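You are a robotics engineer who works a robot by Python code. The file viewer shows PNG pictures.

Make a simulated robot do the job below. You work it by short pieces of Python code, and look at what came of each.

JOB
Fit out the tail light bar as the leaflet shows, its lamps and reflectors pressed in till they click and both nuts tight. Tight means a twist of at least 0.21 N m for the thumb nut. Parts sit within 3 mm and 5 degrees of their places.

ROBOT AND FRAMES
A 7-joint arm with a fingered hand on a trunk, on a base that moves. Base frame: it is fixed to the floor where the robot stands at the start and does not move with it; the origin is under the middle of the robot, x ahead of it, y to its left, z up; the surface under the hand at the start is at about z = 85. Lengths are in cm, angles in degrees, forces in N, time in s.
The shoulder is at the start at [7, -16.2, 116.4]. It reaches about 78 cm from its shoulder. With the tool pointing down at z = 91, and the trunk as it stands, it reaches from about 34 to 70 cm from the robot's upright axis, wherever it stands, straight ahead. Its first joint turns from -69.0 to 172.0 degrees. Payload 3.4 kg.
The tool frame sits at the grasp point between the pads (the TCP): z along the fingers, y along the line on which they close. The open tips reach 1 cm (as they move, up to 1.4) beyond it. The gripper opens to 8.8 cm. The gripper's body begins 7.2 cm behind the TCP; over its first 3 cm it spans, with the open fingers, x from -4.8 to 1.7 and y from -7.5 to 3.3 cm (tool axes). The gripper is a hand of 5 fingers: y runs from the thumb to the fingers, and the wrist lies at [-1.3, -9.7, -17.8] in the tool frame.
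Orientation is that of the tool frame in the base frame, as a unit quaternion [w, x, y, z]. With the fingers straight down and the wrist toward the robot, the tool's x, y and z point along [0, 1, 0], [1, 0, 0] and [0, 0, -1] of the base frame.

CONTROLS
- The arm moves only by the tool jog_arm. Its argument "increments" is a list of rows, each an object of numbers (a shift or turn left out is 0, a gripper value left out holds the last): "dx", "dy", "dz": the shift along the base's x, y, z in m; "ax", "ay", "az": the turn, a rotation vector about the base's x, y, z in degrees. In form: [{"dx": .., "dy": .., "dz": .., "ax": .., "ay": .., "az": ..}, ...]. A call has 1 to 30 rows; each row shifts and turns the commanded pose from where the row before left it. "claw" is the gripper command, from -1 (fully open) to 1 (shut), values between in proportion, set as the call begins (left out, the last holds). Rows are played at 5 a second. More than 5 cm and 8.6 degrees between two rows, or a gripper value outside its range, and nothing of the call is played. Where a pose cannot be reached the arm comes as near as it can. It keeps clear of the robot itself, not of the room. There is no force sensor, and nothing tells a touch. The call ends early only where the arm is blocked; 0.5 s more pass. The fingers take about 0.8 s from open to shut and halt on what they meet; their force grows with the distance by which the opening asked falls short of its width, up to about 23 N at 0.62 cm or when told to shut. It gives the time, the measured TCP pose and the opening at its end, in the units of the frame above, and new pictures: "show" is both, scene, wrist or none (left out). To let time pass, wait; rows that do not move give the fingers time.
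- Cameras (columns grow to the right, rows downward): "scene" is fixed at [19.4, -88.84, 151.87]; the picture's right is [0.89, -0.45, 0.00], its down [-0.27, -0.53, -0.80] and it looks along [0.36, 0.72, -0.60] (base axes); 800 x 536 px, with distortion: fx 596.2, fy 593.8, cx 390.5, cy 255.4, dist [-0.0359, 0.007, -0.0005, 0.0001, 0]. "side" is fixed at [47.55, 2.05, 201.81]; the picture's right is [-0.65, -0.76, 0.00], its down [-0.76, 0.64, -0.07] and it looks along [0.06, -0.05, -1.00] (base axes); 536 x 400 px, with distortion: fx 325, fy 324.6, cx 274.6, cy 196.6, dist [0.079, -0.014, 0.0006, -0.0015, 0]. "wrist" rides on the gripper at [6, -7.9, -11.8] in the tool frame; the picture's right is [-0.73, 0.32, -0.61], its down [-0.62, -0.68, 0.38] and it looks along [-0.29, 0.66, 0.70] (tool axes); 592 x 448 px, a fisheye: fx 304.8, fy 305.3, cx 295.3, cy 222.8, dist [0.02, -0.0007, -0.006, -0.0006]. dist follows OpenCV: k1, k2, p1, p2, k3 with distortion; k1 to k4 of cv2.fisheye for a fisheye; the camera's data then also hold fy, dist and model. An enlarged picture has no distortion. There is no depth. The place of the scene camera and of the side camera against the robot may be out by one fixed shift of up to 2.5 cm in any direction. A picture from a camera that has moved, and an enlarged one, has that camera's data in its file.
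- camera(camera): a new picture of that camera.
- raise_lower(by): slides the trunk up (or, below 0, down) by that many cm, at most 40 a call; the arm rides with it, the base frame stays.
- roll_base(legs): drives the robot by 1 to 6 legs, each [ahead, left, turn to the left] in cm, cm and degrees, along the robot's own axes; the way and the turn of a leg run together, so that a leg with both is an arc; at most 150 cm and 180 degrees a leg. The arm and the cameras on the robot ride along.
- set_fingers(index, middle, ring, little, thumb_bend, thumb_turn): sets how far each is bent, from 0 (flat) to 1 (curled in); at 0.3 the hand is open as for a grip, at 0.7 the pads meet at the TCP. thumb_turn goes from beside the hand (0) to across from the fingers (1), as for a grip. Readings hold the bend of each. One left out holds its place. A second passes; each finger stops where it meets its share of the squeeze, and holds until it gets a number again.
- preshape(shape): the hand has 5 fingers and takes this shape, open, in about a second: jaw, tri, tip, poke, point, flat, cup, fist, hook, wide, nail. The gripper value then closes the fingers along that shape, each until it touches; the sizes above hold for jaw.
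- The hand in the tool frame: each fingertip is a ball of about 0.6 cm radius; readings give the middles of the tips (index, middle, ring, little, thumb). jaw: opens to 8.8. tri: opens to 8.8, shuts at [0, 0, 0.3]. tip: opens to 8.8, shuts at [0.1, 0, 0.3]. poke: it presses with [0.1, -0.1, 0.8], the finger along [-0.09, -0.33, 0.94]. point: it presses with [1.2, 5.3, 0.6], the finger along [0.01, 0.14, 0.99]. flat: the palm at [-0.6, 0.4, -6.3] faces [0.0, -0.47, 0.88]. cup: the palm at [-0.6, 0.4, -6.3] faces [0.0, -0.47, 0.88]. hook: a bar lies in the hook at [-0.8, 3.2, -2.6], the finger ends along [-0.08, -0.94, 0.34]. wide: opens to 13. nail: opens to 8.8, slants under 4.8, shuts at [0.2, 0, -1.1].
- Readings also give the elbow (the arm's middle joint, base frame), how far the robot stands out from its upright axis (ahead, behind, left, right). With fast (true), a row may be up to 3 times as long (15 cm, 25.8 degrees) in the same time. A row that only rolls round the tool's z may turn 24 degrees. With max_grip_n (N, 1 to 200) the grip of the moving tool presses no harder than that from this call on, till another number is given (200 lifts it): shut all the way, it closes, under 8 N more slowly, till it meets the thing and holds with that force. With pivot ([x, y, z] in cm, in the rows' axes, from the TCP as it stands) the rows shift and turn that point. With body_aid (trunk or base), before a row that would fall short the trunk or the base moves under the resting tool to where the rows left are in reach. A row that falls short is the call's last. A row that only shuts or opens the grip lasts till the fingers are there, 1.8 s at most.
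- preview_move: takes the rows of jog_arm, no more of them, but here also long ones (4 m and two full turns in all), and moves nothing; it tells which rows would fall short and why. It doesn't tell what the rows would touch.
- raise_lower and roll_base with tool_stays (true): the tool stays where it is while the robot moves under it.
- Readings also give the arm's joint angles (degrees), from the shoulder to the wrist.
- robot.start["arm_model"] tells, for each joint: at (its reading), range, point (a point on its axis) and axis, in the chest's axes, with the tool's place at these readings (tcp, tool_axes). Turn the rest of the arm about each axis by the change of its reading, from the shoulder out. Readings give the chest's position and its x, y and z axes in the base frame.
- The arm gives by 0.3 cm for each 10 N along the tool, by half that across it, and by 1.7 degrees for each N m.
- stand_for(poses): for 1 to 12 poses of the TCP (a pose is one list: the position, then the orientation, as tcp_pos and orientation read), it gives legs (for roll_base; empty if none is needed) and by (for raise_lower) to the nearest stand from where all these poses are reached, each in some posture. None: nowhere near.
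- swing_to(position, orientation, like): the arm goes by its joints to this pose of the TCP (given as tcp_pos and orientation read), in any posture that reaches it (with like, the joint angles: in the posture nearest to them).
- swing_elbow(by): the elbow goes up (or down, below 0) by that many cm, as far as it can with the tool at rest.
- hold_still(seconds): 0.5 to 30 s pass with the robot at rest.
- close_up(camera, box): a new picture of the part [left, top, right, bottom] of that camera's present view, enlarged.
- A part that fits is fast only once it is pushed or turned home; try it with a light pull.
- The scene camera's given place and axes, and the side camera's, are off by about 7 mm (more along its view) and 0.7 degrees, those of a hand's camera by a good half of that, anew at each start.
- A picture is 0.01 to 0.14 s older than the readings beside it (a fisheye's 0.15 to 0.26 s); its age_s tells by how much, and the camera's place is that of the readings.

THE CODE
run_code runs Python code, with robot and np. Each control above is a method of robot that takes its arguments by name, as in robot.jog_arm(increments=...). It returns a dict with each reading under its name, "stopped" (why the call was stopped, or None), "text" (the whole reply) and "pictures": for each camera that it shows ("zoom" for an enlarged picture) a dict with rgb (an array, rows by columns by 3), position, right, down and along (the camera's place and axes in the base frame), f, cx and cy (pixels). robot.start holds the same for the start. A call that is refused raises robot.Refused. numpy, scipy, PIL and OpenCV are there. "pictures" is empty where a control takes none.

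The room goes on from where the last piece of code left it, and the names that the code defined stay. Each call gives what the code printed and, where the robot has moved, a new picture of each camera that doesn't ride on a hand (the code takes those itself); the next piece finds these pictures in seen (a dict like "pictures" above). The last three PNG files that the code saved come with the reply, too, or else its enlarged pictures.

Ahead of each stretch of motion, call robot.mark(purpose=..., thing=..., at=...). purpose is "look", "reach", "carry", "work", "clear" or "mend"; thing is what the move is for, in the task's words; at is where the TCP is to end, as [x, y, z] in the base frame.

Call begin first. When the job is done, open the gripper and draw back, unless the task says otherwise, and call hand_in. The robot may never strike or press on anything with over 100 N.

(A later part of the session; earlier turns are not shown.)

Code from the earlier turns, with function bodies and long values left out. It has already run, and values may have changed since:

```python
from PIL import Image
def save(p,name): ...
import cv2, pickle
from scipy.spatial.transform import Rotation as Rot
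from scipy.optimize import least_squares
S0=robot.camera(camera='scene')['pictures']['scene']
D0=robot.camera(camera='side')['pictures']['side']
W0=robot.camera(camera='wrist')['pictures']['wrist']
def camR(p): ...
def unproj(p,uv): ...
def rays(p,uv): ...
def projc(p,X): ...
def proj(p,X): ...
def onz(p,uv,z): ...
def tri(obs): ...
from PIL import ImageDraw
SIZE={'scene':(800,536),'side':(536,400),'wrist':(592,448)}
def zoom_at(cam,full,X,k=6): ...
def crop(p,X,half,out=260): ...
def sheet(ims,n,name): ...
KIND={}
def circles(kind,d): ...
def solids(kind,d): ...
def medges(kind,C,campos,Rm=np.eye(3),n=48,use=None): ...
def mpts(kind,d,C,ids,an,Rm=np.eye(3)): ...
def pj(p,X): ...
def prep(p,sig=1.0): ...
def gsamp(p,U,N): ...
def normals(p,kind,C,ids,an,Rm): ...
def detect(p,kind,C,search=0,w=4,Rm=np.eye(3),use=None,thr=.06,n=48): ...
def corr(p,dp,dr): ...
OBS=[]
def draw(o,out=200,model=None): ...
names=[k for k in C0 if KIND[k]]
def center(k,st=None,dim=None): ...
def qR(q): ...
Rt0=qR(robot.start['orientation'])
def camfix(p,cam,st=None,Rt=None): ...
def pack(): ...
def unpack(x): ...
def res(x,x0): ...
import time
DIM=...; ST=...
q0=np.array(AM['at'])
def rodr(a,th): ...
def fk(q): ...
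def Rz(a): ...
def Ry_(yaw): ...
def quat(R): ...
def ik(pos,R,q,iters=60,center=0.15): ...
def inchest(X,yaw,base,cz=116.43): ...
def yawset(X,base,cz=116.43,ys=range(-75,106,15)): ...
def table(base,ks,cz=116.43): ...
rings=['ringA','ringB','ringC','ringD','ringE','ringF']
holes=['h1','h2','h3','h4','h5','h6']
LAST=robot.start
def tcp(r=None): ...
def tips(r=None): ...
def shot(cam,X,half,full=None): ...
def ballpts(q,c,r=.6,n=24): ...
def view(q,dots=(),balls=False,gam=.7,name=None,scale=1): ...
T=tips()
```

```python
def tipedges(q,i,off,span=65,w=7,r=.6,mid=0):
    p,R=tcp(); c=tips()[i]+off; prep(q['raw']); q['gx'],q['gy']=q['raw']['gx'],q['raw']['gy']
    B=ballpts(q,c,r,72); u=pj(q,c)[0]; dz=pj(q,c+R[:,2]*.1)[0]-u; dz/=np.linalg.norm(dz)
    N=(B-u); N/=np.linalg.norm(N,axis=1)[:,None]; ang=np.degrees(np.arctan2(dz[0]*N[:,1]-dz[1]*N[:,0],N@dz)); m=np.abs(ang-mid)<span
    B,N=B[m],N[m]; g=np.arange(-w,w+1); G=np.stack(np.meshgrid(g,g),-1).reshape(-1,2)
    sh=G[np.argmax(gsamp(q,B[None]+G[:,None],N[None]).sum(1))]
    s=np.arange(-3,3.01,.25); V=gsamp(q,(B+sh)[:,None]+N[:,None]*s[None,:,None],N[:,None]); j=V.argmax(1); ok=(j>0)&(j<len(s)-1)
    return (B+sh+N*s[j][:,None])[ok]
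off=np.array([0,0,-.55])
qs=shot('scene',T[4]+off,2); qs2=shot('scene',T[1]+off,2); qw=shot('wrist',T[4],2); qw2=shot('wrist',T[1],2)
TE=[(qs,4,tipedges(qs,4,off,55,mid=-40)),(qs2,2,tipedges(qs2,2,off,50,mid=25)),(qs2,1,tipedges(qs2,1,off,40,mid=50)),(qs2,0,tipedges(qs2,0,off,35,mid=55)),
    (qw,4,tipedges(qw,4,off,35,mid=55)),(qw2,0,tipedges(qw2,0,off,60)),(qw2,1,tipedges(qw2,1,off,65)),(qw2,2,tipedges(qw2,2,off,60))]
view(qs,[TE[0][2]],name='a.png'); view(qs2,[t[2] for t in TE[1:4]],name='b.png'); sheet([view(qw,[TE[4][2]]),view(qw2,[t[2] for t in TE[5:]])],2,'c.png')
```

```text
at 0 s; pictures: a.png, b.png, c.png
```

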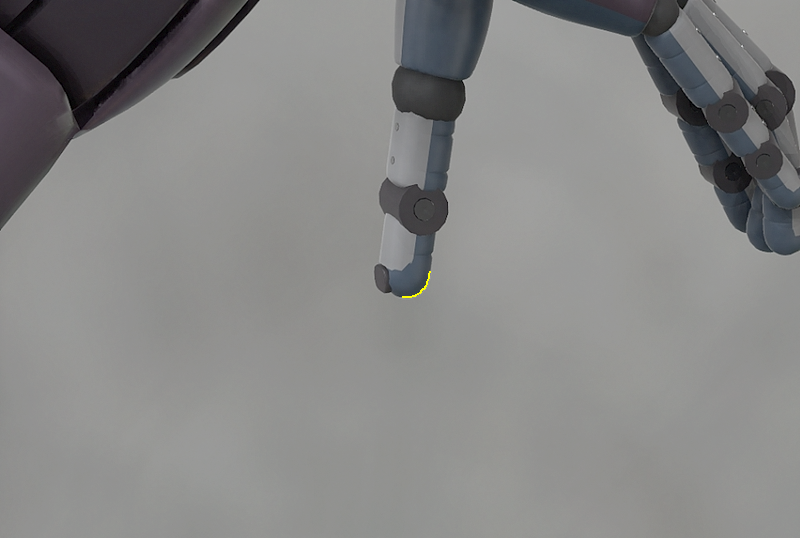

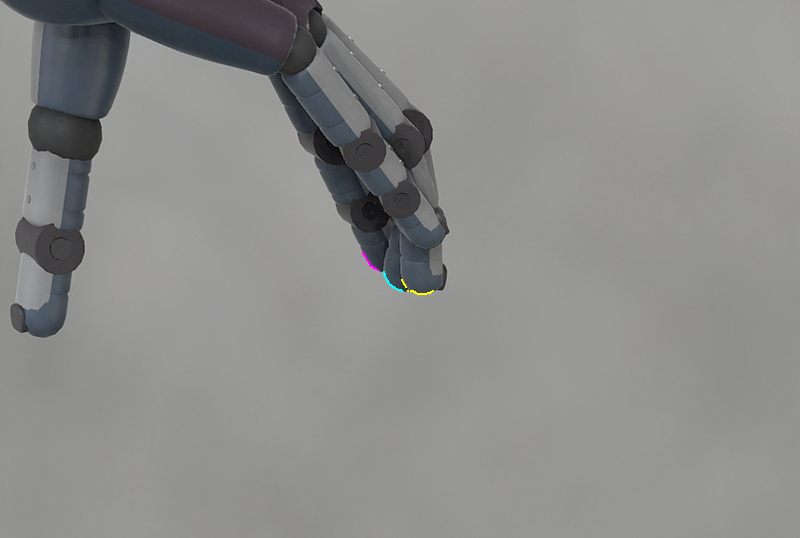

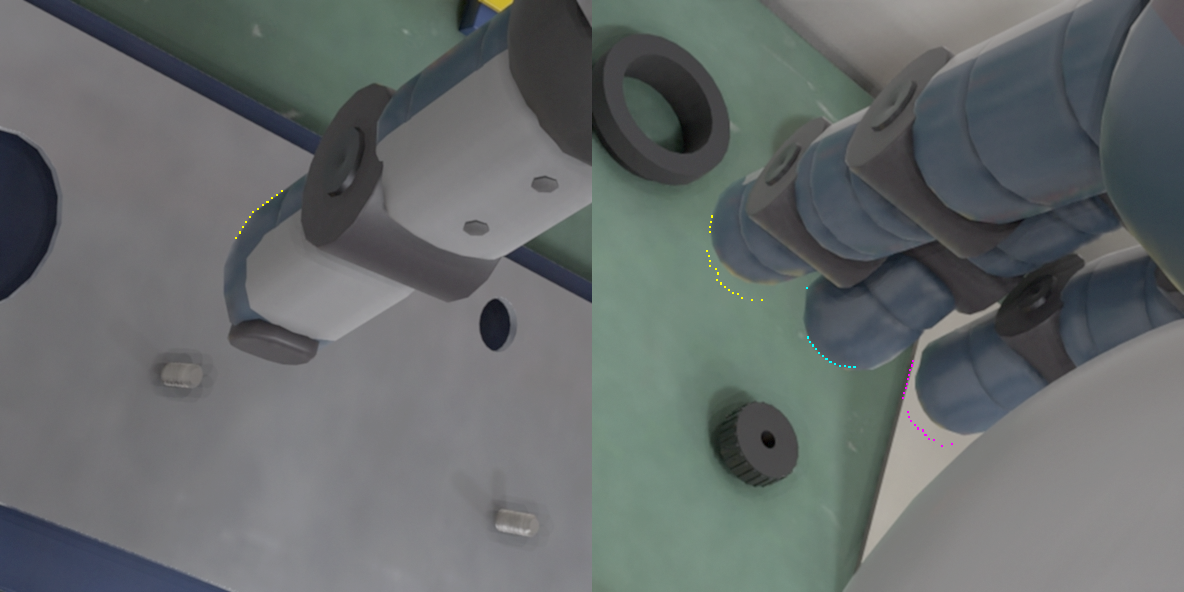

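```python
off=np.array([0,0,-.33])
TE=TE[:4]+[(qw,4,tipedges(qw,4,off,40,14,mid=50)),(qw2,0,tipedges(qw2,0,off,60,12)),(qw2,1,tipedges(qw2,1,off,65,12)),(qw2,2,tipedges(qw2,2,off,60,12))]
sheet([view(qw,[TE[4][2]]),view(qw2,[t[2] for t in TE[5:]])],2,'c.png')
# ---- fast bundle ----
WC=np.array([6,-7.9,-11.8]); WR=camR(W0)@Rt0          # rows: camera axes in tool frame (nominal)
WC=Rt0.T@(W0['position']-tcp(robot.start)[0]); print(WC)
VIEWS={'scene':None,'side':None,0:dict(p=tcp(robot.start)[0],R=Rt0)}
VP={0:np.zeros(6)}
EO=[];TO=[]
def addobs(view_id,k,p,o):
    EO.append(dict(v=view_id,k=k,ids=o['ids'],an=o['an'],E=(o['E']-[p['cx'],p['cy']])/p['f'],N=o['N']*p['f']))
def addtip(view_id,pose_id,p,i,E,r=None):
    r=r or LAST
    TO.append(dict(v=view_id,pv=pose_id,i=i,c=np.array(r['fingertips'][i]),d=unproj(p,E),f=p['f']))
for o in OBS:
    q=camfix(o['p'],o['cam']); o.update(detect(q,KIND[o['k']],center(o['k']),w=3))
    if o['cam']=='side' and o['k'].startswith('small'): continue
    addobs(0 if o['cam']=='wrist' else o['cam'],o['k'],o['p'],o)
for q,i,E in TE: addtip(0 if q['cam']=='wrist' else 'scene',0,q,i,E)
def rv(v): return cv2.Rodrigues(np.radians(np.array(v,float)))[0]
RS,RDs=camR(S0),camR(D0)
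def posev(v,vp): return VIEWS[v]['p']+vp[v][:3], rv(vp[v][3:])@VIEWS[v]['R']
def campose(v,st,vp):
    if v=='scene': c=st['cam'][v]; return S0['position']+c[:3],RS@rv(c[3:]).T
    if v=='side': c=st['cam'][v]; return D0['position']+c[:3],RDs@rv(c[3:]).T
    p,R=posev(v,vp); c=st['cam']['wrist']; return p+R@(WC+c[:3]),WR@rv(c[3:]).T@R.T
def bundle(sp=.06,sr=.12,verbose=True):
    global ST,DIM,VP,TIPR
    vs=list(VP); x0=np.r_[pack(),np.concatenate([VP[v] for v in vs]),.6,.6]; n0=len(pack())
    ck=[(kd,i) for kd in DIM for i in range(len(circles(kd,DIM[kd])))]; allv=['scene','side']+vs
    vi=np.concatenate([[allv.index(o['v'])]*len(o['ids']) for o in EO]).astype(int); ki=np.concatenate([[names.index(o['k'])]*len(o['ids']) for o in EO]).astype(int)
    ci=np.concatenate([ck.index((KIND[o['k']],0))+o['ids'] for o in EO]).astype(int); an=np.concatenate([o['an'] for o in EO]); E=np.concatenate([o['E'] for o in EO]); N=np.concatenate([o['N'] for o in EO])
    ca,sa=np.cos(an),np.sin(an)
    def f(x):
        st,dim=unpack(x[:n0]); vp={v:x[n0+6*i:n0+6*i+6] for i,v in enumerate(vs)}
        cp=[campose(v,st,vp) for v in allv]; P=np.array([c[0] for c in cp]); R=np.array([c[1] for c in cp])
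        C=np.array([center(k,st,dim) for k in names]); cs=np.array([c for kd in dim for c in circles(kd,dim[kd])])[ci]
        X=C[ki]+np.c_[cs[:,0]*ca,cs[:,0]*sa,cs[:,1]]-P[vi]; Y=np.einsum('nij,nj->ni',R[vi],X)
        r=((Y[:,:2]/Y[:,2:]-E)*N).sum(1); r=r/(1+(r/.7)**2)**.35/2
        rt=[]
        for o in TO:
            p,Rr=posev(o['pv'],vp); j=allv.index(o['v']); c=R[j]@(p+Rr@o['c']-P[j])
            rt.append((np.linalg.norm(np.cross(o['d'],c),axis=1)-x[-1 if o['i']==4 else -2])/.04/np.sqrt(len(o['d'])/2))
        c=st['cam']; pr=np.r_[c['scene'][:3]/1.5,(c['scene'][:3]-c['side'][:3])/.7,c['scene'][3:]/.5,c['side'][3:]/.5,c['wrist'][:3]/.3,c['wrist'][3:]/.3,(x-x0)[20+2*len(names):n0]/.3,(x-x0)[20:20+2*len(names)]/5,(x[-2:]-.6)/.03]
        f.parts=(r,rt)
        return np.r_[r,np.concatenate(rt),pr,np.concatenate([vp[v]/([sp]*3+[sr]*3) for v in vs])]
    s=least_squares(f,x0,max_nfev=25,method='lm' if False else 'trf'); f(s.x)
    ST,DIM=unpack(s.x[:n0]); VP={v:s.x[n0+6*i:n0+6*i+6] for i,v in enumerate(vs)}; TIPR=s.x[-2:]
    if verbose:
        print('rms',np.sqrt(np.mean(f.parts[0]**2))*2,'tip res',np.array([np.mean(t)*.04*np.sqrt(len(t)/2) for t in f.parts[1]]),TIPR)
        print('zt,zb',ST['zt'],ST['zb'],ST['cam'])
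        for v in vs[-6:]: print(v,VP[v])
t0=time.time(); bundle(); print(time.time()-t0)
def showdims():
    for kd in DIM: print(kd,{a:round(float(b),3) for a,b in DIM[kd].items()})
showdims()
for k in names: print(k,center(k))
```

```text
[  6.015  -8.045 -11.68 ]
rms 0.36999011304140533 tip res [ 0.025 -0.022  0.035 -0.028  0.005 -0.005  0.028 -0.03 ] [0.575 0.634]
zt,zb 84.95373090057308 88.91829911020453 {'scene': array([ 1.213,  1.218, -1.037,  0.452,  0.382, -0.092]), 'side': array([ 1.137,  0.992, -1.08 , -0.21 , -0.189, -0.145]), 'wrist': array([ 0.007, -0.063, -0.504,  0.042, -0.353, -0.011])}
0 [-0.001 -0.002  0.002 -0.062 -0.055  0.004]
8.90976858139038
ring {'R': 2.895, 't': 0.902, 'Ri': 2.035, 'R2': 2.316, 'H': 1.772}
lamp {'R': 2.503, 't': 1.007, 'R2': 1.919, 'H': 2.967}
refl {'R': 1.704, 't': 0.805, 'R2': 0.948, 'H': 1.869}
small {'R': 1.243, 't': 0.9, 'R2': 0.768, 'H': 1.838}
nut {'R': 1.408, 't': 0.993, 'Ri': 0.322, 'R2': 0.836, 'H': 1.475}
hb {'R': 2.427, 't': 0.384}
hr {'R': 1.033, 't': 0.379}
hs {'R': 0.831, 't': 0.387}
ringA [63.133 36.352 86.726]
ringB [57.703 19.186 86.726]
ringC [70.201  8.97  86.726]
ringD [87.231 27.686 86.726]
ringE [83.919  8.968 86.726]
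ringF [85.007 -1.142 86.726]
whiteL [53.166 34.026 87.921]
orangeL [73.824 29.168 87.921]
reflL [59.902  5.149 86.823]
nutL [74.859 39.394 86.429]
nutR [ 75.885 -10.379  86.429]
redM [ 60.115 -24.085  87.921]
smallA [ 68.778 -23.261  86.792]
smallB [ 58.767 -31.182  86.792]
reflR [ 65.76  -38.43   86.823]
whiteR [ 63.775 -46.442  87.921]
redR [ 57.892 -58.61   87.921]
h0 [42.815 23.787 88.918]
h1 [43.298 17.294 88.918]
h4 [ 46.468 -25.688  88.918]
h5 [ 47.018 -33.186  88.918]
h6 [ 47.571 -40.671  88.918]
h7 [ 48.055 -47.173  88.918]
sL [48.8   -6.912 88.918]
sR [ 49.458 -15.914  88.918]
orangeR [87.917 -9.865 87.921]
h2 [43.849  9.795 88.918]
h3 [44.405  2.301 88.918]
at 0 s; pictures: c.png
```

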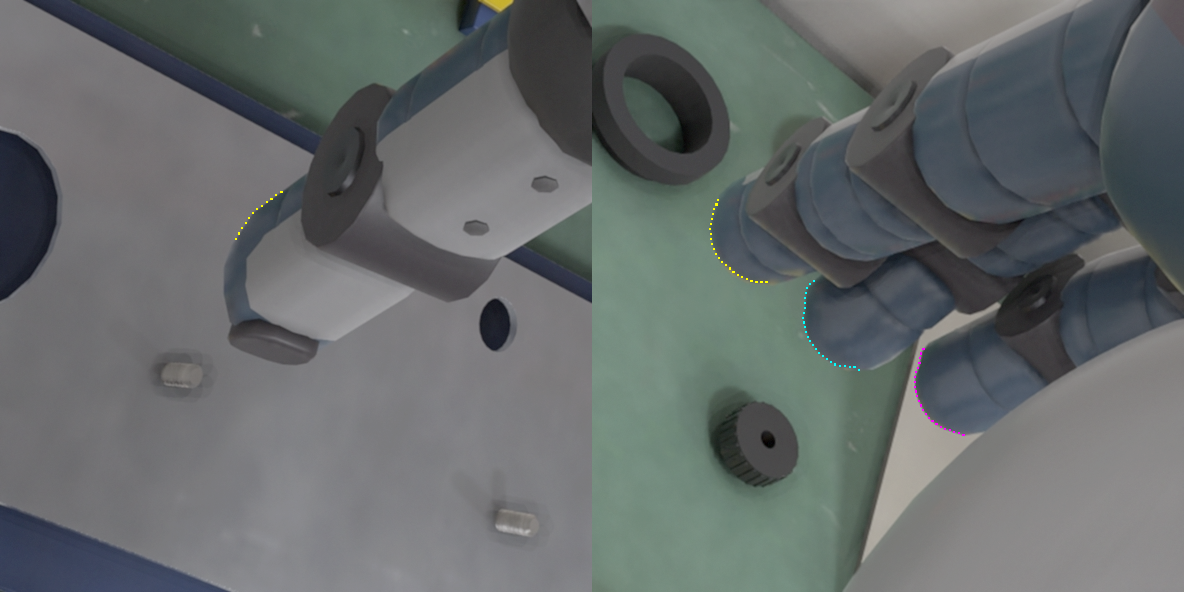

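```python
from scipy.spatial.transform import Slerp
CMD=dict(p=tcp(robot.start)[0].copy(),R=Rt0.copy()); LOG=[]
def rvec(R): return np.degrees(cv2.Rodrigues(R)[0].ravel())
def yawof(R): return np.degrees(np.arctan2(R[1,1],R[0,1]))
def gap2claw(g): return float(np.clip(1-g/4.4,-1,1))
def mkrows(way,v=4.0,w=7.5,blend=3.0,nmin=1,start=None):
    """way: list of (pos, yaw or R or None); smooth rows from the commanded pose"""
    st=start or CMD; P=[np.array(st['p'],float)]; Rs=[st['R']]
    for p,y in way:
        P.append(np.array(p,float)); Rs.append(Rs[-1] if y is None else (y if np.ndim(y)==2 else Ry_(y)))
    n=len(P)-1; L=[max(np.linalg.norm(P[i+1]-P[i]),1e-6) for i in range(n)]; sl=Slerp(np.arange(n+1),Rot.from_matrix(np.array(Rs)))
    S=np.linspace(0,n,200*n+1); X=np.stack([np.interp(S,np.arange(n+1),np.array(P)[:,j]) for j in range(3)],1)
    for i in range(1,n):
        b=min(blend,L[i-1]*.5,L[i]*.5); a0=i-b/L[i-1]; a1=i+b/L[i]
        A=P[i]+(P[i-1]-P[i])*b/L[i-1]; B=P[i]+(P[i+1]-P[i])*b/L[i]; m=(S>a0)&(S<a1)
        t=np.where(S[m]<i,.5*(S[m]-a0)/max(i-a0,1e-9),.5+.5*(S[m]-i)/max(a1-i,1e-9))[:,None]
        X[m]=(1-t)**2*A+2*t*(1-t)*P[i]+t**2*B
    Q=sl(S); dth=np.degrees((Q[1:]*Q[:-1].inv()).magnitude())
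    c=np.r_[0,np.cumsum(np.maximum(np.linalg.norm(np.diff(X,axis=0),axis=1)/v,dth/w)+1e-9)]
    N=max(int(np.ceil(c[-1]+(2 if c[-1]>1 else 0))),nmin,1)
    while True:
        k=np.arange(N); u=np.minimum(np.minimum((k+1)/2.5,(N-k)/3.0),1); u=u/u.sum()*c[-1]
        if u.max()<=1.05: break
        N+=1
    s=np.interp(np.r_[0,np.cumsum(u)],c,S); s[-1]=n; Xs=np.stack([np.interp(s,S,X[:,j]) for j in range(3)],1); Qs=sl(s).as_matrix()
    rows=[]
    for i in range(N):
        d=(Xs[i+1]-Xs[i])/100; a=rvec(Qs[i+1]@Qs[i].T); rows.append(dict(zip(('dx','dy','dz','ax','ay','az'),map(float,np.r_[d,a]))))
    return rows,Xs[-1],Qs[-1]
def status(r=None):
    r=r or LAST; p,R=tcp(r)
    print('t',r['t'],'tcp',p,'yaw %.1f'%yawof(R),'| off cmd',p-CMD['p'],rvec(R@CMD['R'].T),'gap',r['finger_gap'],'stopped',r['stopped'])
def play(rows,pe,Re,gap=None,claw=None,force=None,quiet=False):
    global LAST
    for i in range(0,len(rows),30):
        kw=dict(increments=rows[i:i+30])
        if gap is not None: kw['claw']=gap2claw(gap)
        if claw is not None: kw['claw']=claw
        if force is not None: kw['max_grip_n']=force
        LAST=robot.jog_arm(**kw)
        if LAST['stopped']: print(LAST['text']); CMD['p'],CMD['R']=tcp(); raise RuntimeError('stopped: %s'%LAST['stopped'])
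    CMD['p'],CMD['R']=np.array(pe),np.array(Re); LOG.append((dict(CMD),{k:v for k,v in LAST.items() if k!='pictures'}))
    if not quiet: status()
    return LAST
def go(way,gap=None,claw=None,force=None,quiet=False,**kw):
    rows,pe,Re=mkrows(way,**kw); return play(rows,pe,Re,gap,claw,force,quiet)
def pre(way,**kw):
    rows,pe,Re=mkrows(way,**kw); r=robot.preview_move(increments=rows[:30]); print(len(rows),r['text'])
def mark(purpose,thing,at): robot.mark(purpose=purpose,thing=thing,at=[round(float(a),1) for a in at])
B=center('ringB')
pre([(B+[-3,-3,10],30),(B+[0,0,4.5],30),(B,30)])
pre([(B+[0,0,8],30),(center('h3')+[0,0,5],30),(center('h3')+[0,0,1],30)])
```

```text
12 every row is in reach
fingertips at the last pose, as now bent (base frame): [[61.5, 22.1, 86.6], [62.3, 21.0, 86.5], [63.0, 19.8, 86.8], [63.5, 18.5, 88.4], [53.2, 16.7, 86.7]]
16 every row is in reach
fingertips at the last pose, as now bent (base frame): [[48.2, 5.3, 89.8], [49.0, 4.1, 89.7], [49.7, 2.9, 90.0], [50.2, 1.7, 91.6], [39.9, -0.1, 89.9]]
at 0 s; pictures: scene, side
```

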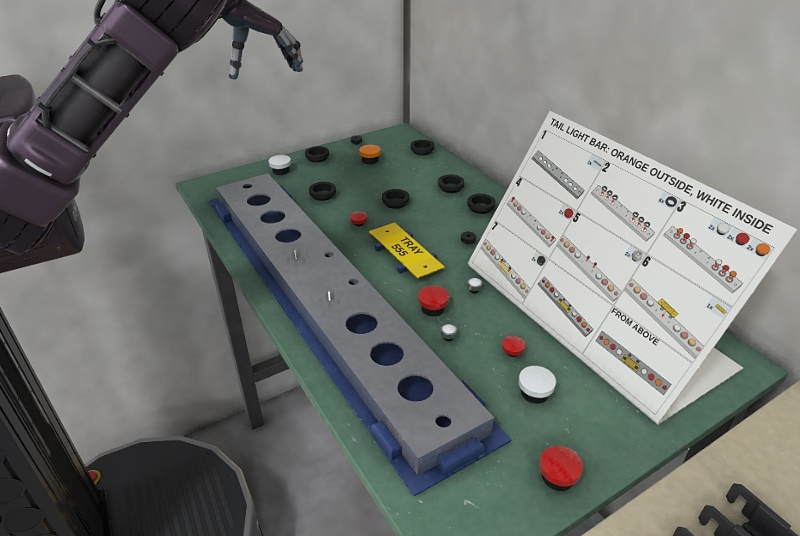

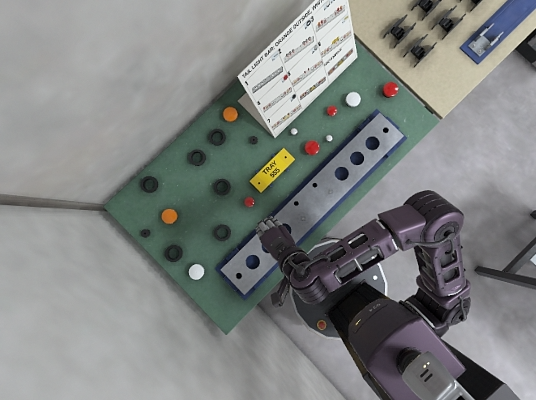

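```python
mark('reach','ring',B+[0,0,.3])
LAST=robot.preshape(shape='tri'); print(LAST['text'])
go([(B+[-1,-1,11],30),(B+[0,0,4],30)],gap=7.4,force=10); print(LAST['text'])
WF=robot.camera(camera='wrist')['pictures']['wrist']; save(WF,'a.png')
p,R=tcp(); print(R.T@(WF['position']-p), rvec(R.T@camR(WF).T@WR))
q=shot('wrist',B,4.5,WF); ids,an=medges('ring',B,q['position']); view(q,[pj(q,mpts('ring',DIM['ring'],B,ids,an))],name='b.png')
view(shot('scene',B+[0,0,2],6),balls=True,name='c.png')
```

```text
t: 0.9
tcp_pos: [45.27, 6.56, 118.52]
orientation: [-0.001, 0.708, 0.707, 0.0]
finger_gap: 8.65
shape: tri
bend: [0.31, 0.3, 0.92, 0.93, 0.3, 0.97]
fingertips: [[0.62, 4.89, 0.16], [-0.69, 5.03, 0.3], [-2.13, -0.77, -4.27], [-3.04, -0.76, -4.69], [0.04, -4.96, 0.07]]
joint angles: [133.1, 12.9, -99.6, 100.9, 94.4, -80.8, 87.4]
elbow: [29.93, -20.3, 136.94]
trunk travel left (down, up): [-65.0, 29.0]
robot x, y, heading: [0.01, 0.11, 0.3]
stands out: [51.6, 26.1, 26.1, 26.1]
chest position: [0.08, -0.14, 116.43]
chest axes: [[1.0, 0.0, -0.0007], [0.0, 1.0, 0.0008], [0.0007, -0.0008, 1.0]]
t 4.3 tcp [57.54 19.29 90.78] yaw 30.0 | off cmd [-0.163  0.104  0.054] [ 0.256 -0.015 -0.001] gap 7.45 stopped None
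t: 4.3
tcp_pos: [57.54, 19.29, 90.78]
orientation: [-0.001, 0.5, 0.866, 0.002]
finger_gap: 7.45
shape: tri
bend: [0.37, 0.36, 0.95, 0.96, 0.37, 0.98]
fingertips: [[0.7, 4.23, 0.38], [-0.73, 4.28, 0.24], [-2.04, -0.57, -4.57], [-3.04, -0.66, -5.23], [0.02, -4.34, 0.29]]
joint angles: [84.0, -7.7, -98.5, 58.9, 61.4, -52.4, 48.7]
elbow: [36.96, -8.94, 113.0]
joints allow a turn about the tool's z of: [40.0, -50.0]
trunk travel left (down, up): [-65.0, 29.0]
robot x, y, heading: [0.01, 0.11, 0.3]
stands out: [63.7, 26.1, 26.1, 26.1]
chest position: [0.14, -0.02, 116.75]
chest axes: [[1.0, 0.0, -0.0012], [0.0, 1.0, 0.0003], [0.0012, -0.0003, 1.0]]
[  6.027  -7.914 -11.767] [ 0.155 -0.205  0.059]
at 4 s; pictures: scene, side, a.png, b.png, c.png
```

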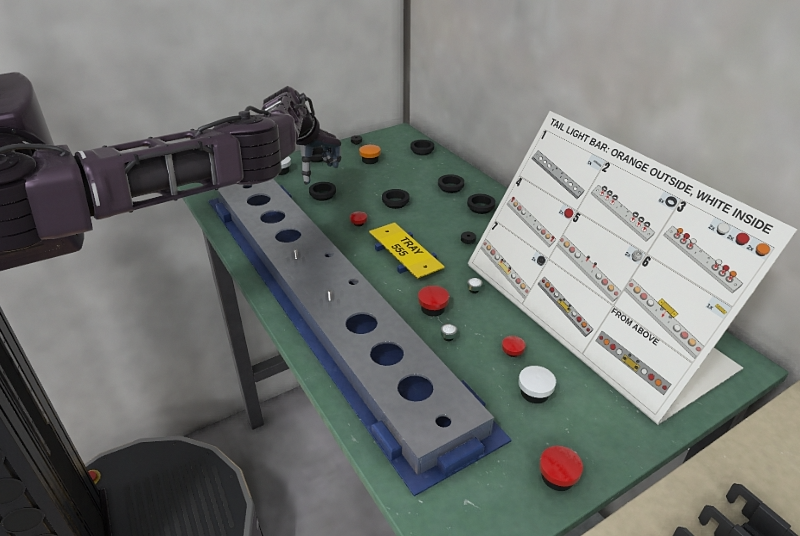

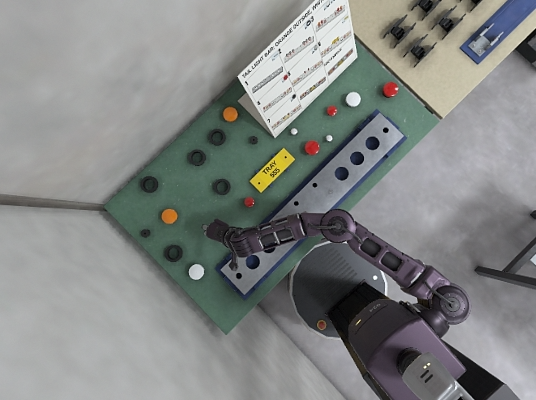

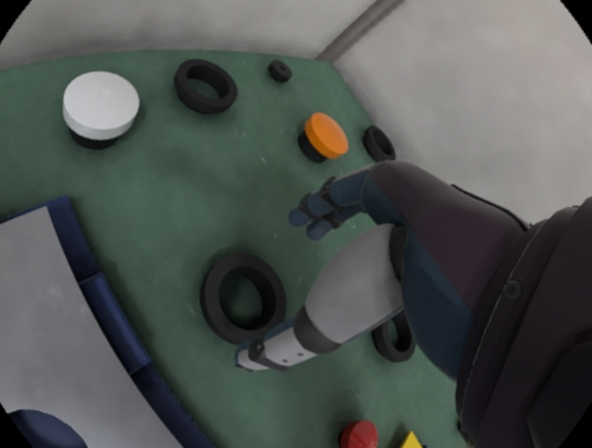

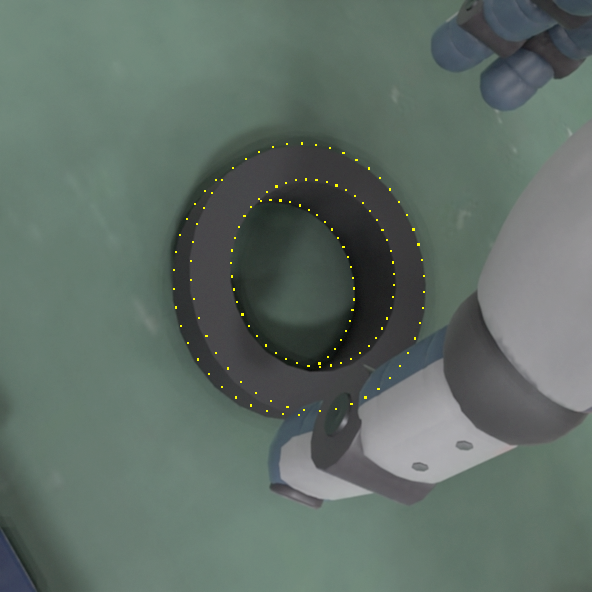

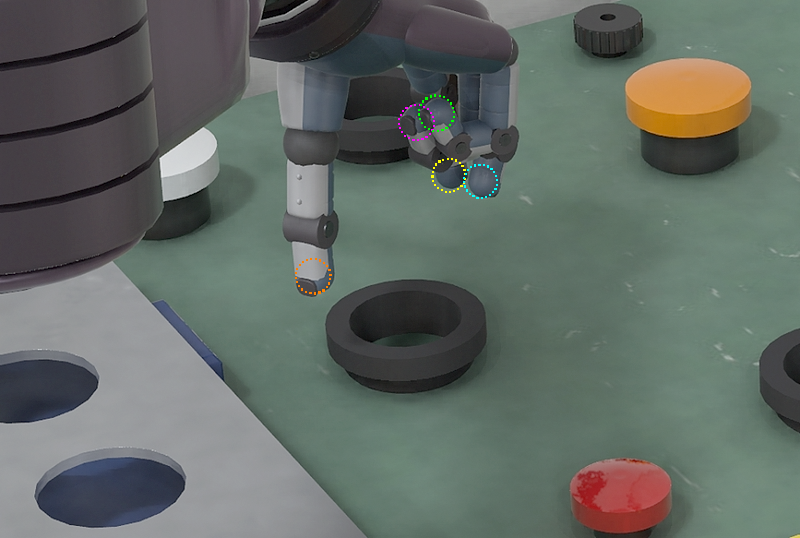

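```python
def wcam(raw,p,R):
    c=ST['cam']['wrist']; q=dict(raw); q['position']=p+R@(WC+c[:3]); q['Rm']=WR@rv(c[3:]).T@R.T; q['right'],q['down'],q['along']=q['Rm']; q['raw']=raw; return q
def wfull():
    global WF
    WF=robot.camera(camera='wrist')['pictures']['wrist']; return WF
def wzoom(X,rad,pose=None):
    p,R=pose or tcp(); fc=wcam(WF,p,R); X=np.array(X,float)
    if (fc['Rm']@(X-fc['position']))[2]<.25*np.linalg.norm(X-fc['position']): return None
    U=projc(fc,(np.array([X+d*rad for d in np.r_[np.eye(3)[:2],-np.eye(3)[:2],[[.7,.7,0],[.7,-.7,0],[-.7,.7,0],[-.7,-.7,0],[0,0,-.6]]]])-fc['position'])@fc['Rm'].T)
    u=(U.min(0)+U.max(0))/2; h=max(np.ptp(U,axis=0).max()*.56,37)
    if not(10<u[0]<582 and 10<u[1]<438): return None
    box=[int(max(u[0]-h,0)),int(max(u[1]-h,0)),int(min(u[0]+h,592)),int(min(u[1]+h,448))]
    try: raw=robot.close_up(camera='wrist',box=box)['pictures']['zoom']
    except robot.Refused as e: print(e); return None
    raw['cam']='wrist'; prep(raw); return raw
def inimg(o,raw):
    H,W=raw['rgb'].shape[:2]; m=(o['E'][:,0]>3)&(o['E'][:,0]<W-4)&(o['E'][:,1]>3)&(o['E'][:,1]<H-4)
    for a in('ids','an','E','N'): o[a]=o[a][m]
    return o
NV=[0]
def locate(keys,show='a.png',add=True,sp=.1,sr=.15,search=.3):
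    """tool pose in the map from hand camera pictures of known things"""
    wfull(); p0,R0=tcp(); L=[]
    for k in keys:
        raw=wzoom(center(k),DIM[KIND[k]]['R']+.4)
        if raw is not None: L.append([k,raw,None])
    x=np.zeros(6)
    for it in range(3):
        for l in L:
            q=wcam(l[1],p0+x[:3],rv(x[3:])@R0); C=center(l[0]); s=q['f']/(q['Rm']@(C-q['position']))[2]
            l[2]=inimg(detect(q,KIND[l[0]],C,search=int(s*search) if it==0 else 0,w=4 if it<2 else 3,n=64),l[1])
        def f(x):
            r=[]
            for k,raw,o in L:
                q=wcam(raw,p0+x[:3],rv(x[3:])@R0); r.append(((pj(q,mpts(KIND[k],DIM[KIND[k]],center(k),o['ids'],o['an']))-o['E'])*o['N']).sum(1))
            f.r=r; r=np.concatenate(r); return np.r_[r/(1+(r/.8)**2)**.4/2,x[:3]/sp,x[3:]/sr]
        x=least_squares(f,x).x
    f(x); print('locate',x,'med res',[(l[0],len(r),round(float(np.median(np.abs(r))),2)) for l,r in zip(L,f.r)])
    p,R=p0+x[:3],rv(x[3:])@R0
    if add:
        NV[0]+=1; v=NV[0]; VIEWS[v]=dict(p=p0,R=R0); VP[v]=x
        for k,raw,o in L: addobs(v,k,raw,o)
    if show:
        sheet([draw(dict(o,p=raw,k=k),300,model=pj(wcam(raw,p,R),mpts(KIND[k],DIM[KIND[k]],center(k),o['ids'],o['an']))) for k,raw,o in L],min(4,len(L)),show)
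    print('true-cmd',p-CMD['p'],rvec(R@CMD['R'].T))
    return p,R
pose=locate(['ringB','whiteL','ringA','orangeL','nutL','reflL'])
def wtips(idx=(0,1),pose=None):
    v=NV[0]; p,R=tcp(); raw=wzoom(tips()[list(idx)].mean(0),1.6); q=wcam(raw,p,R); out=[]
    for i in idx:
        E=tipedges(q,i,np.zeros(3),60,8,r=.575); addtip(v,v,raw,i,E); out.append(E)
    return view(q,out)
def stips(spec):
    v=NV[0]; q=shot('scene',tips()[[0,4]].mean(0),6); out=[]
    for i,span,mid in spec:
        E=tipedges(q,i,np.zeros(3),span,5,mid=mid); addtip('scene',v,q,i,E); out.append(E)
    return view(q,out)
wtips().save('b.png'); stips([(4,50,-45),(1,50,0),(0,35,45)]).save('c.png')
bundle(); showdims()
```

```text
locate [ 0.229  0.057 -0.078 -0.16  -0.097  0.049] med res [('ringB', 180, 0.5), ('whiteL', 114, 0.25), ('ringA', 192, 0.49), ('orangeL', 120, 0.26), ('nutL', 180, 0.26)]
true-cmd [ 0.066  0.161 -0.024] [ 0.095 -0.112  0.048]
rms 0.37424996463008237 tip res [ 0.062 -0.031  0.034 -0.024 -0.009 -0.01   0.021 -0.039 -0.032  0.029 -0.04   0.037 -0.   ] [0.583 0.614]
zt,zb 85.04465959388259 89.00925409787938 {'scene': array([ 1.494,  1.431, -1.147,  0.445,  0.392,  0.062]), 'side': array([ 1.104,  0.981, -1.389, -0.222, -0.172,  0.009]), 'wrist': array([-0.045, -0.047, -0.447,  0.056, -0.466, -0.173])}
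0 [-0.06  -0.022 -0.014  0.043 -0.061 -0.005]
1 [ 0.059  0.02   0.016 -0.099 -0.056  0.012]
ring {'R': 2.884, 't': 0.899, 'Ri': 2.03, 'R2': 2.3, 'H': 1.776}
lamp {'R': 2.493, 't': 1.004, 'R2': 1.91, 'H': 2.971}
refl {'R': 1.697, 't': 0.803, 'R2': 0.935, 'H': 1.874}
small {'R': 1.238, 't': 0.897, 'R2': 0.756, 'H': 1.844}
nut {'R': 1.4, 't': 0.996, 'Ri': 0.324, 'R2': 0.82, 'H': 1.479}
hb {'R': 2.418, 't': 0.383}
hr {'R': 1.029, 't': 0.377}
hs {'R': 0.829, 't': 0.386}
at 4 s; pictures: a.png, b.png, c.png
```

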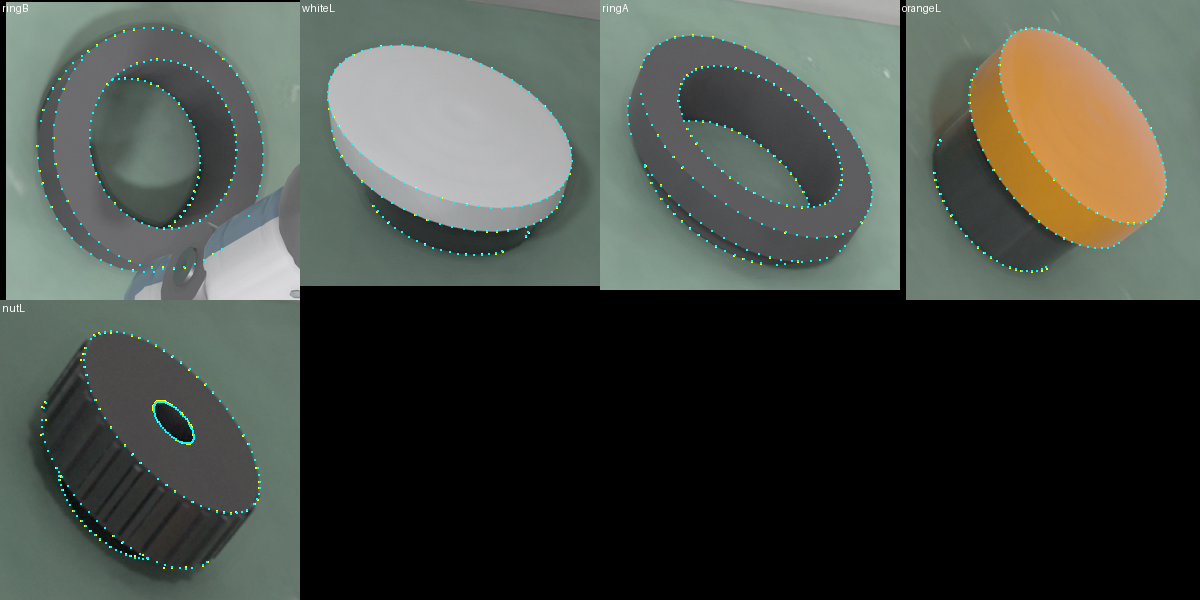

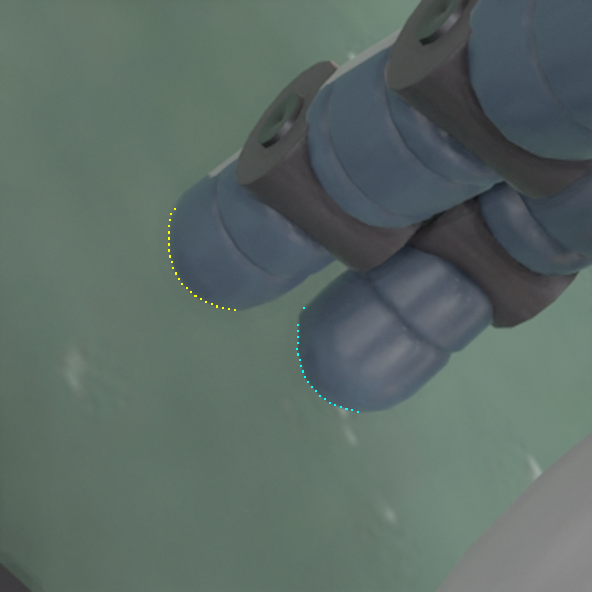

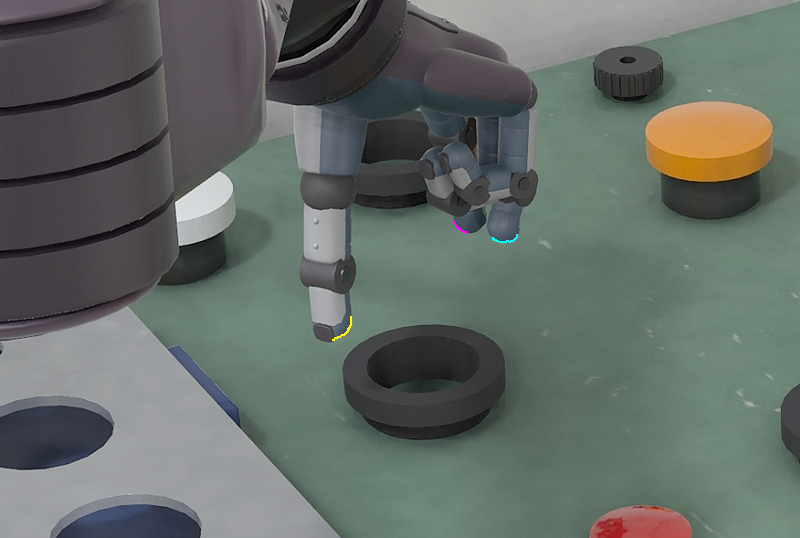

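```python
def curpose(): return posev(NV[0],VP)
ERR=curpose()[0]-CMD['p']; print(ERR)
B=center('ringB')
go([(B-ERR+[0,0,0.02],None)],v=2.5)
print(LAST['fingertips'])
def grip(force,claw=1.0):
    r=play([{}],CMD['p'],CMD['R'],claw=claw,force=force); print(r['fingertips']); return r
grip(10)
wfull(); raw=wzoom(B,3.6); q=wcam(raw,*tcp()); ids,an=medges('ring',B,q['position']); view(q,[pj(q,mpts('ring',DIM['ring'],B,ids,an))],name='b.png')
view(shot('scene',B,5),balls=True,name='c.png')
```

```text
[-0.104  0.125  0.07 ]
t 5.6 tcp [57.51 19.   86.81] yaw 30.0 | off cmd [-0.152  0.007  0.04 ] [ 0.198 -0.115 -0.001] gap 7.45 stopped None
[[0.7, 4.23, 0.38], [-0.73, 4.28, 0.24], [-2.04, -0.57, -4.57], [-3.04, -0.66, -5.23], [0.02, -4.34, 0.29]]
t 7.2 tcp [57.5  19.01 86.82] yaw 30.0 | off cmd [-0.162  0.017  0.05 ] [ 0.256 -0.015 -0.001] gap 5.25 stopped None
[[0.75, 3.07, 0.39], [-0.75, 3.07, 0.38], [-2.13, -0.65, -4.83], [-3.13, -0.73, -5.31], [-0.02, -3.27, 0.29]]
at 7 s; pictures: scene, side, b.png, c.png
```

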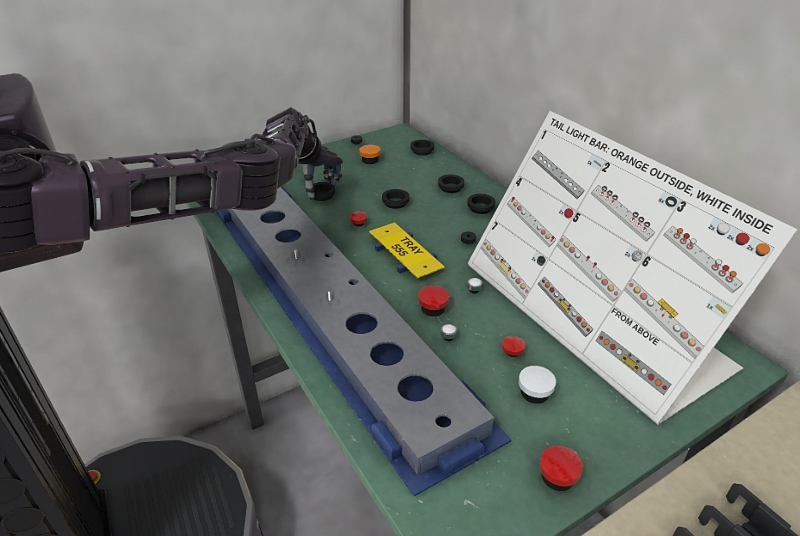

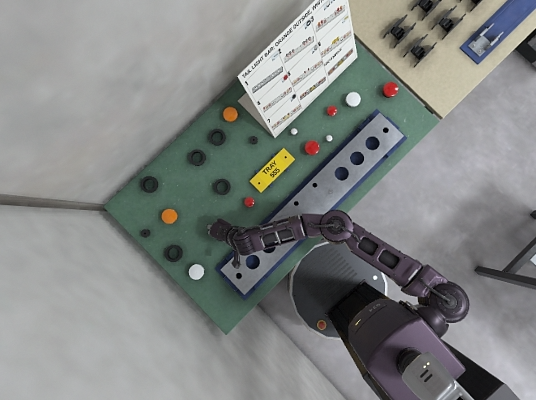

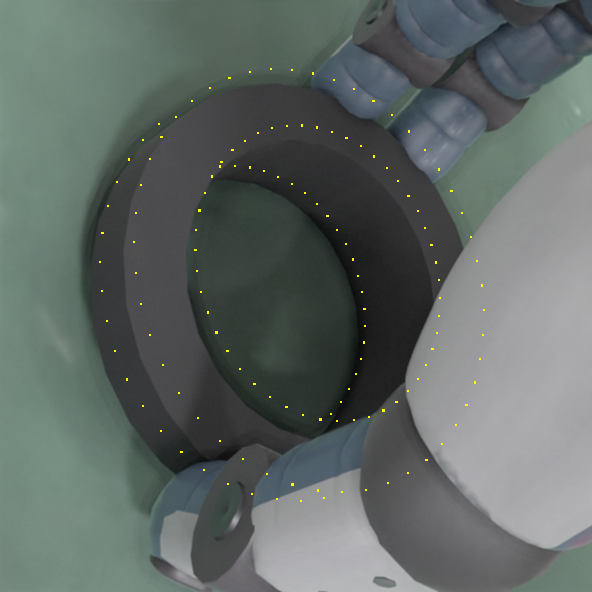

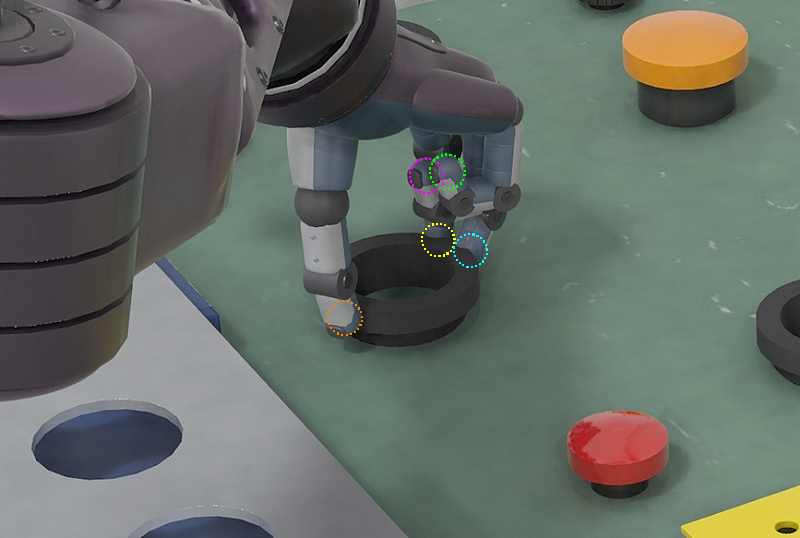

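```python
FLIP=np.diag([1,-1,-1.])
def held(kind,c0=(0,0,0),show='b.png',search=.45,tilt0=(0,0),use=None,st=3):
    """pose of the held part in the tool frame: centre of its top, and its up axis"""
    p,R=tcp(); raw=wzoom(p+R@np.array(c0,float),DIM[kind]['R']+.6); q=wcam(raw,np.zeros(3),np.eye(3)); x=np.r_[c0,tilt0].astype(float); x0=x.copy()
    for it in range(5):
        Rm=rv([x[3],x[4],0])@FLIP; s=q['f']/(q['Rm']@(x[:3]-q['position']))[2]
        o=inimg(detect(q,kind,x[:3],search=int(s*search) if it==0 else 0,w=(6,6,4,3,3)[it],Rm=Rm,n=72,use=use),raw)
        def f(x):
            r=((pj(q,mpts(kind,DIM[kind],x[:3],o['ids'],o['an'],rv([x[3],x[4],0])@FLIP))-o['E'])*o['N']).sum(1); f.r=r
            sc=2.5 if it<2 else .8
            return np.r_[r/(1+(r/sc)**2)**.42/2,(x-x0)/[.5,.5,.3,st,st]]
        x=least_squares(f,x).x
    f(x); Rm=rv([x[3],x[4],0])@FLIP; print('held',x,'n',len(f.r),'med',np.median(np.abs(f.r)).round(2))
    if show: view(q,[o['E'],pj(q,mpts(kind,DIM[kind],x[:3],o['ids'],o['an'],Rm))],name=show)
    return x[:3],Rm[:,2]
c,ax=held('ring',(0,-.1,0),show=None)
H=center('h3'); mark('carry','ring',H+[0,0,.9])
p=CMD['p']
go([(p+[0,0,7.5],None),(H+[1,1,6],30),(H-ERR+[0,0,3.2]-Ry_(30)@[c[0],c[1],0],30)])
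pose=locate(['h1','h2','h0','h3','reflL','sL'])
c,ax=held('ring',c)
save(WF,'c.png'); print(LAST['text'])
```

```text
held [ 0.05  -0.148  0.053  0.18   0.04 ] n 162 med 0.46
t 9.7 tcp [44.45  2.17 92.28] yaw 30.0 | off cmd [-0.162  0.005  0.141] [ 0.     0.    -0.001] gap 5.12 stopped None
locate [ 0.055  0.15   0.082  0.286 -0.078 -0.004] med res [('h1', 96, 0.52), ('h2', 99, 0.52), ('h0', 92, 0.29), ('h3', 74, 0.76), ('reflL', 80, 1.48), ('sL', 88, 0.78)]
true-cmd [-0.108  0.155  0.223] [ 0.286 -0.078 -0.006]
held [ 0.096 -0.05   0.078 -0.254 -0.323] n 167 med 0.49
t: 9.7
tcp_pos: [44.45, 2.17, 92.28]
orientation: [0.0, 0.5, 0.866, 0.0]
finger_gap: 5.12
shape: tri
bend: [0.47, 0.48, 1.0, 1.0, 0.46, 0.99]
fingertips: [[0.74, 3.08, 0.33], [-0.71, 3.01, 0.32], [-2.09, -0.47, -5.47], [-3.09, -0.43, -5.94], [-0.02, -3.27, 0.29]]
joint angles: [83.5, 31.1, -95.7, 122.5, 45.9, -69.8, 69.7]
elbow: [34.71, -29.92, 112.61]
joints allow a turn about the tool's z of: [140.0, -140.0]
trunk travel left (down, up): [-65.0, 29.0]
robot x, y, heading: [0.01, 0.11, 0.3]
stands out: [50.1, 26.1, 26.1, 35.8]
chest position: [0.1, -0.08, 116.21]
chest axes: [[1.0, 0.0, -0.0009], [0.0, 1.0, 0.0012], [0.0009, -0.0012, 1.0]]
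at 10 s; pictures: scene, side, a.png, b.png, c.png
```

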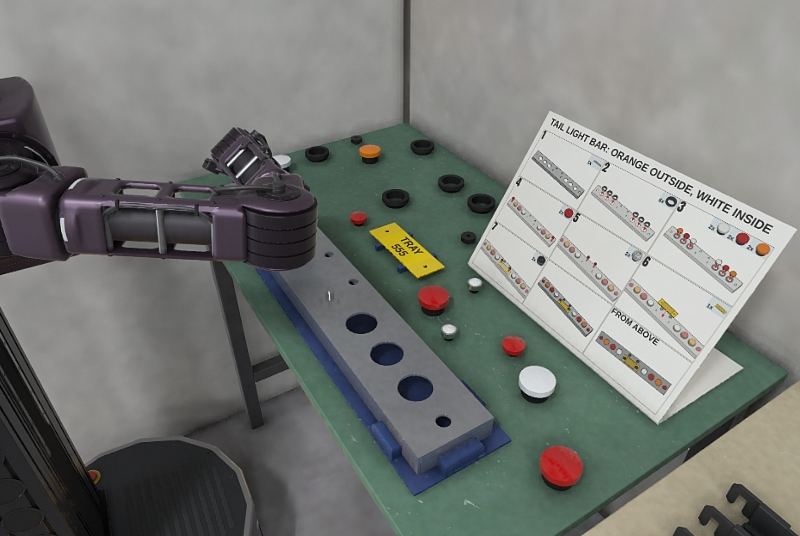

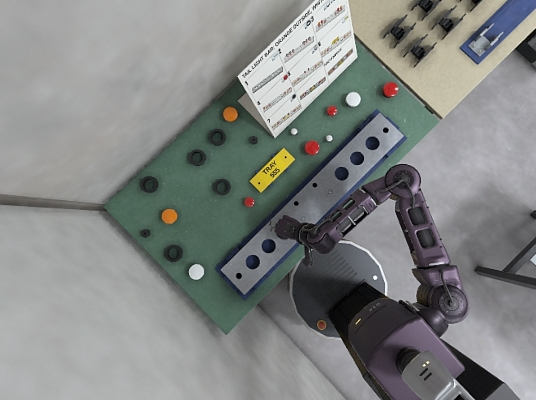

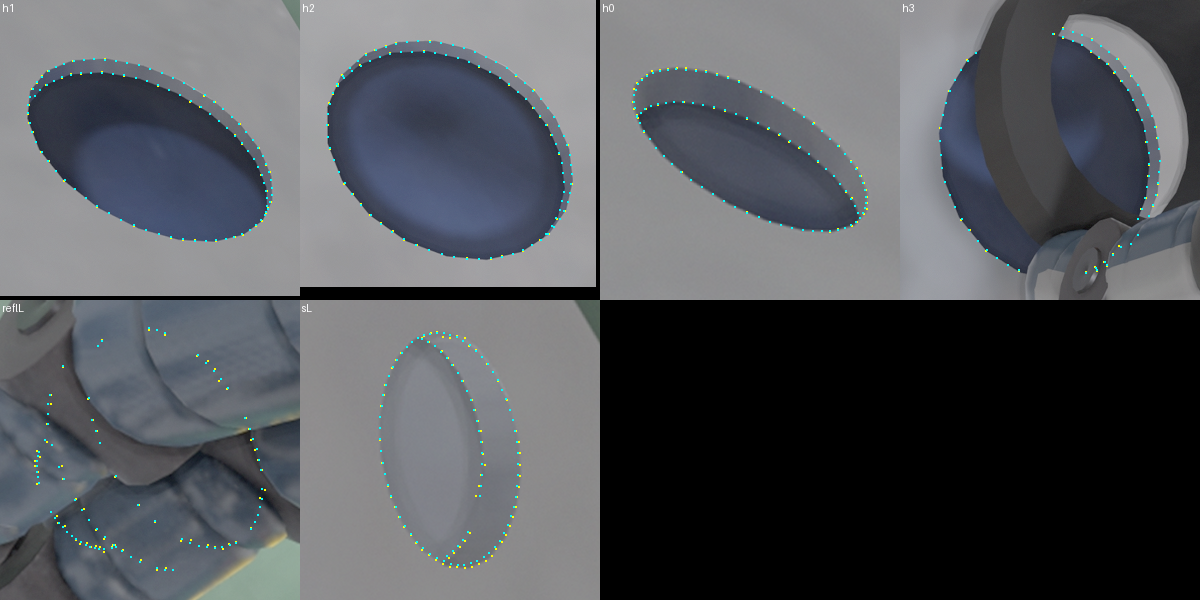

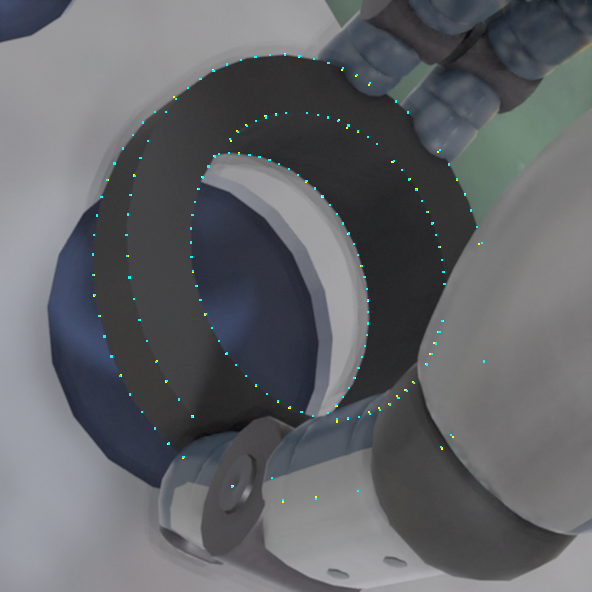

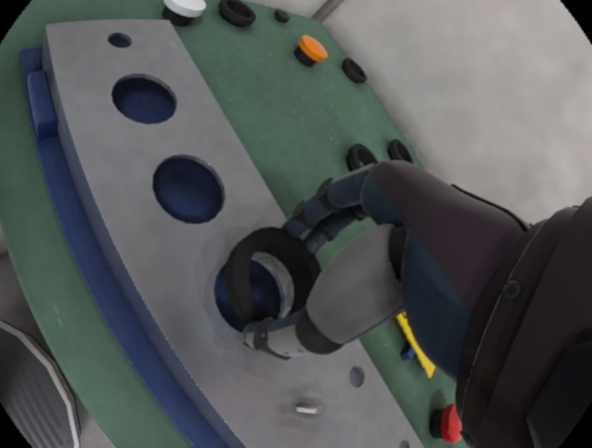

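```python
EO[:]=[o for o in EO if not(o['v']==NV[0] and o['k']=='reflL')]
def partnow(kind,c,ax,pose):
    p,R=pose; top=p+R@c; a=R@ax; return top,top-a*DIM[kind]['H'],a
top,bot,a=partnow('ring',c,ax,pose); H=center('h3'); print(top,bot,a,'bottom-hole',bot-H)
d=H-bot; p=CMD['p']
zend=p[2]+(H[2]+DIM['ring']['t']-top[2])
go([(p+[d[0],d[1],-.8],None),([p[0]+d[0],p[1]+d[1],zend+.05],None)],v=.8,blend=.4)
print(LAST['fingertips'])
pose=locate(['h1','h2','h0','sL'],show=None)
c2,ax2=held('ring',c,use=(0,1,3,4)); top,bot,a=partnow('ring',c2,ax2,pose); print('top-hole',top-H,a)
```

```text
[44.413  2.379 92.284] [44.427  2.383 90.509] [-0.008 -0.002  1.   ] bottom-hole [0.072 0.124 1.499]
t 11.5 tcp [44.25  2.05 89.97] yaw 30.0 | off cmd [-0.29   0.009  0.157] [ 0.099 -0.057 -0.001] gap 5.14 stopped None
[[0.82, 3.01, 0.33], [-0.71, 3.01, 0.32], [-2.09, -0.47, -5.47], [-3.09, -0.43, -5.94], [-0.02, -3.27, 0.29]]
locate [ 0.166  0.089 -0.013 -0.122 -0.006 -0.016] med res [('h1', 96, 0.51), ('h2', 99, 0.55), ('h0', 91, 0.49), ('sL', 89, 0.53)]
true-cmd [-0.124  0.097  0.144] [-0.023 -0.063 -0.017]
held [ 0.114 -0.077  0.04  -0.097 -0.043] n 162 med 0.37
top-hole [-0.063 -0.06   0.907] [-0.003  0.     1.   ]
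at 12 s; pictures: scene, side, b.png
```

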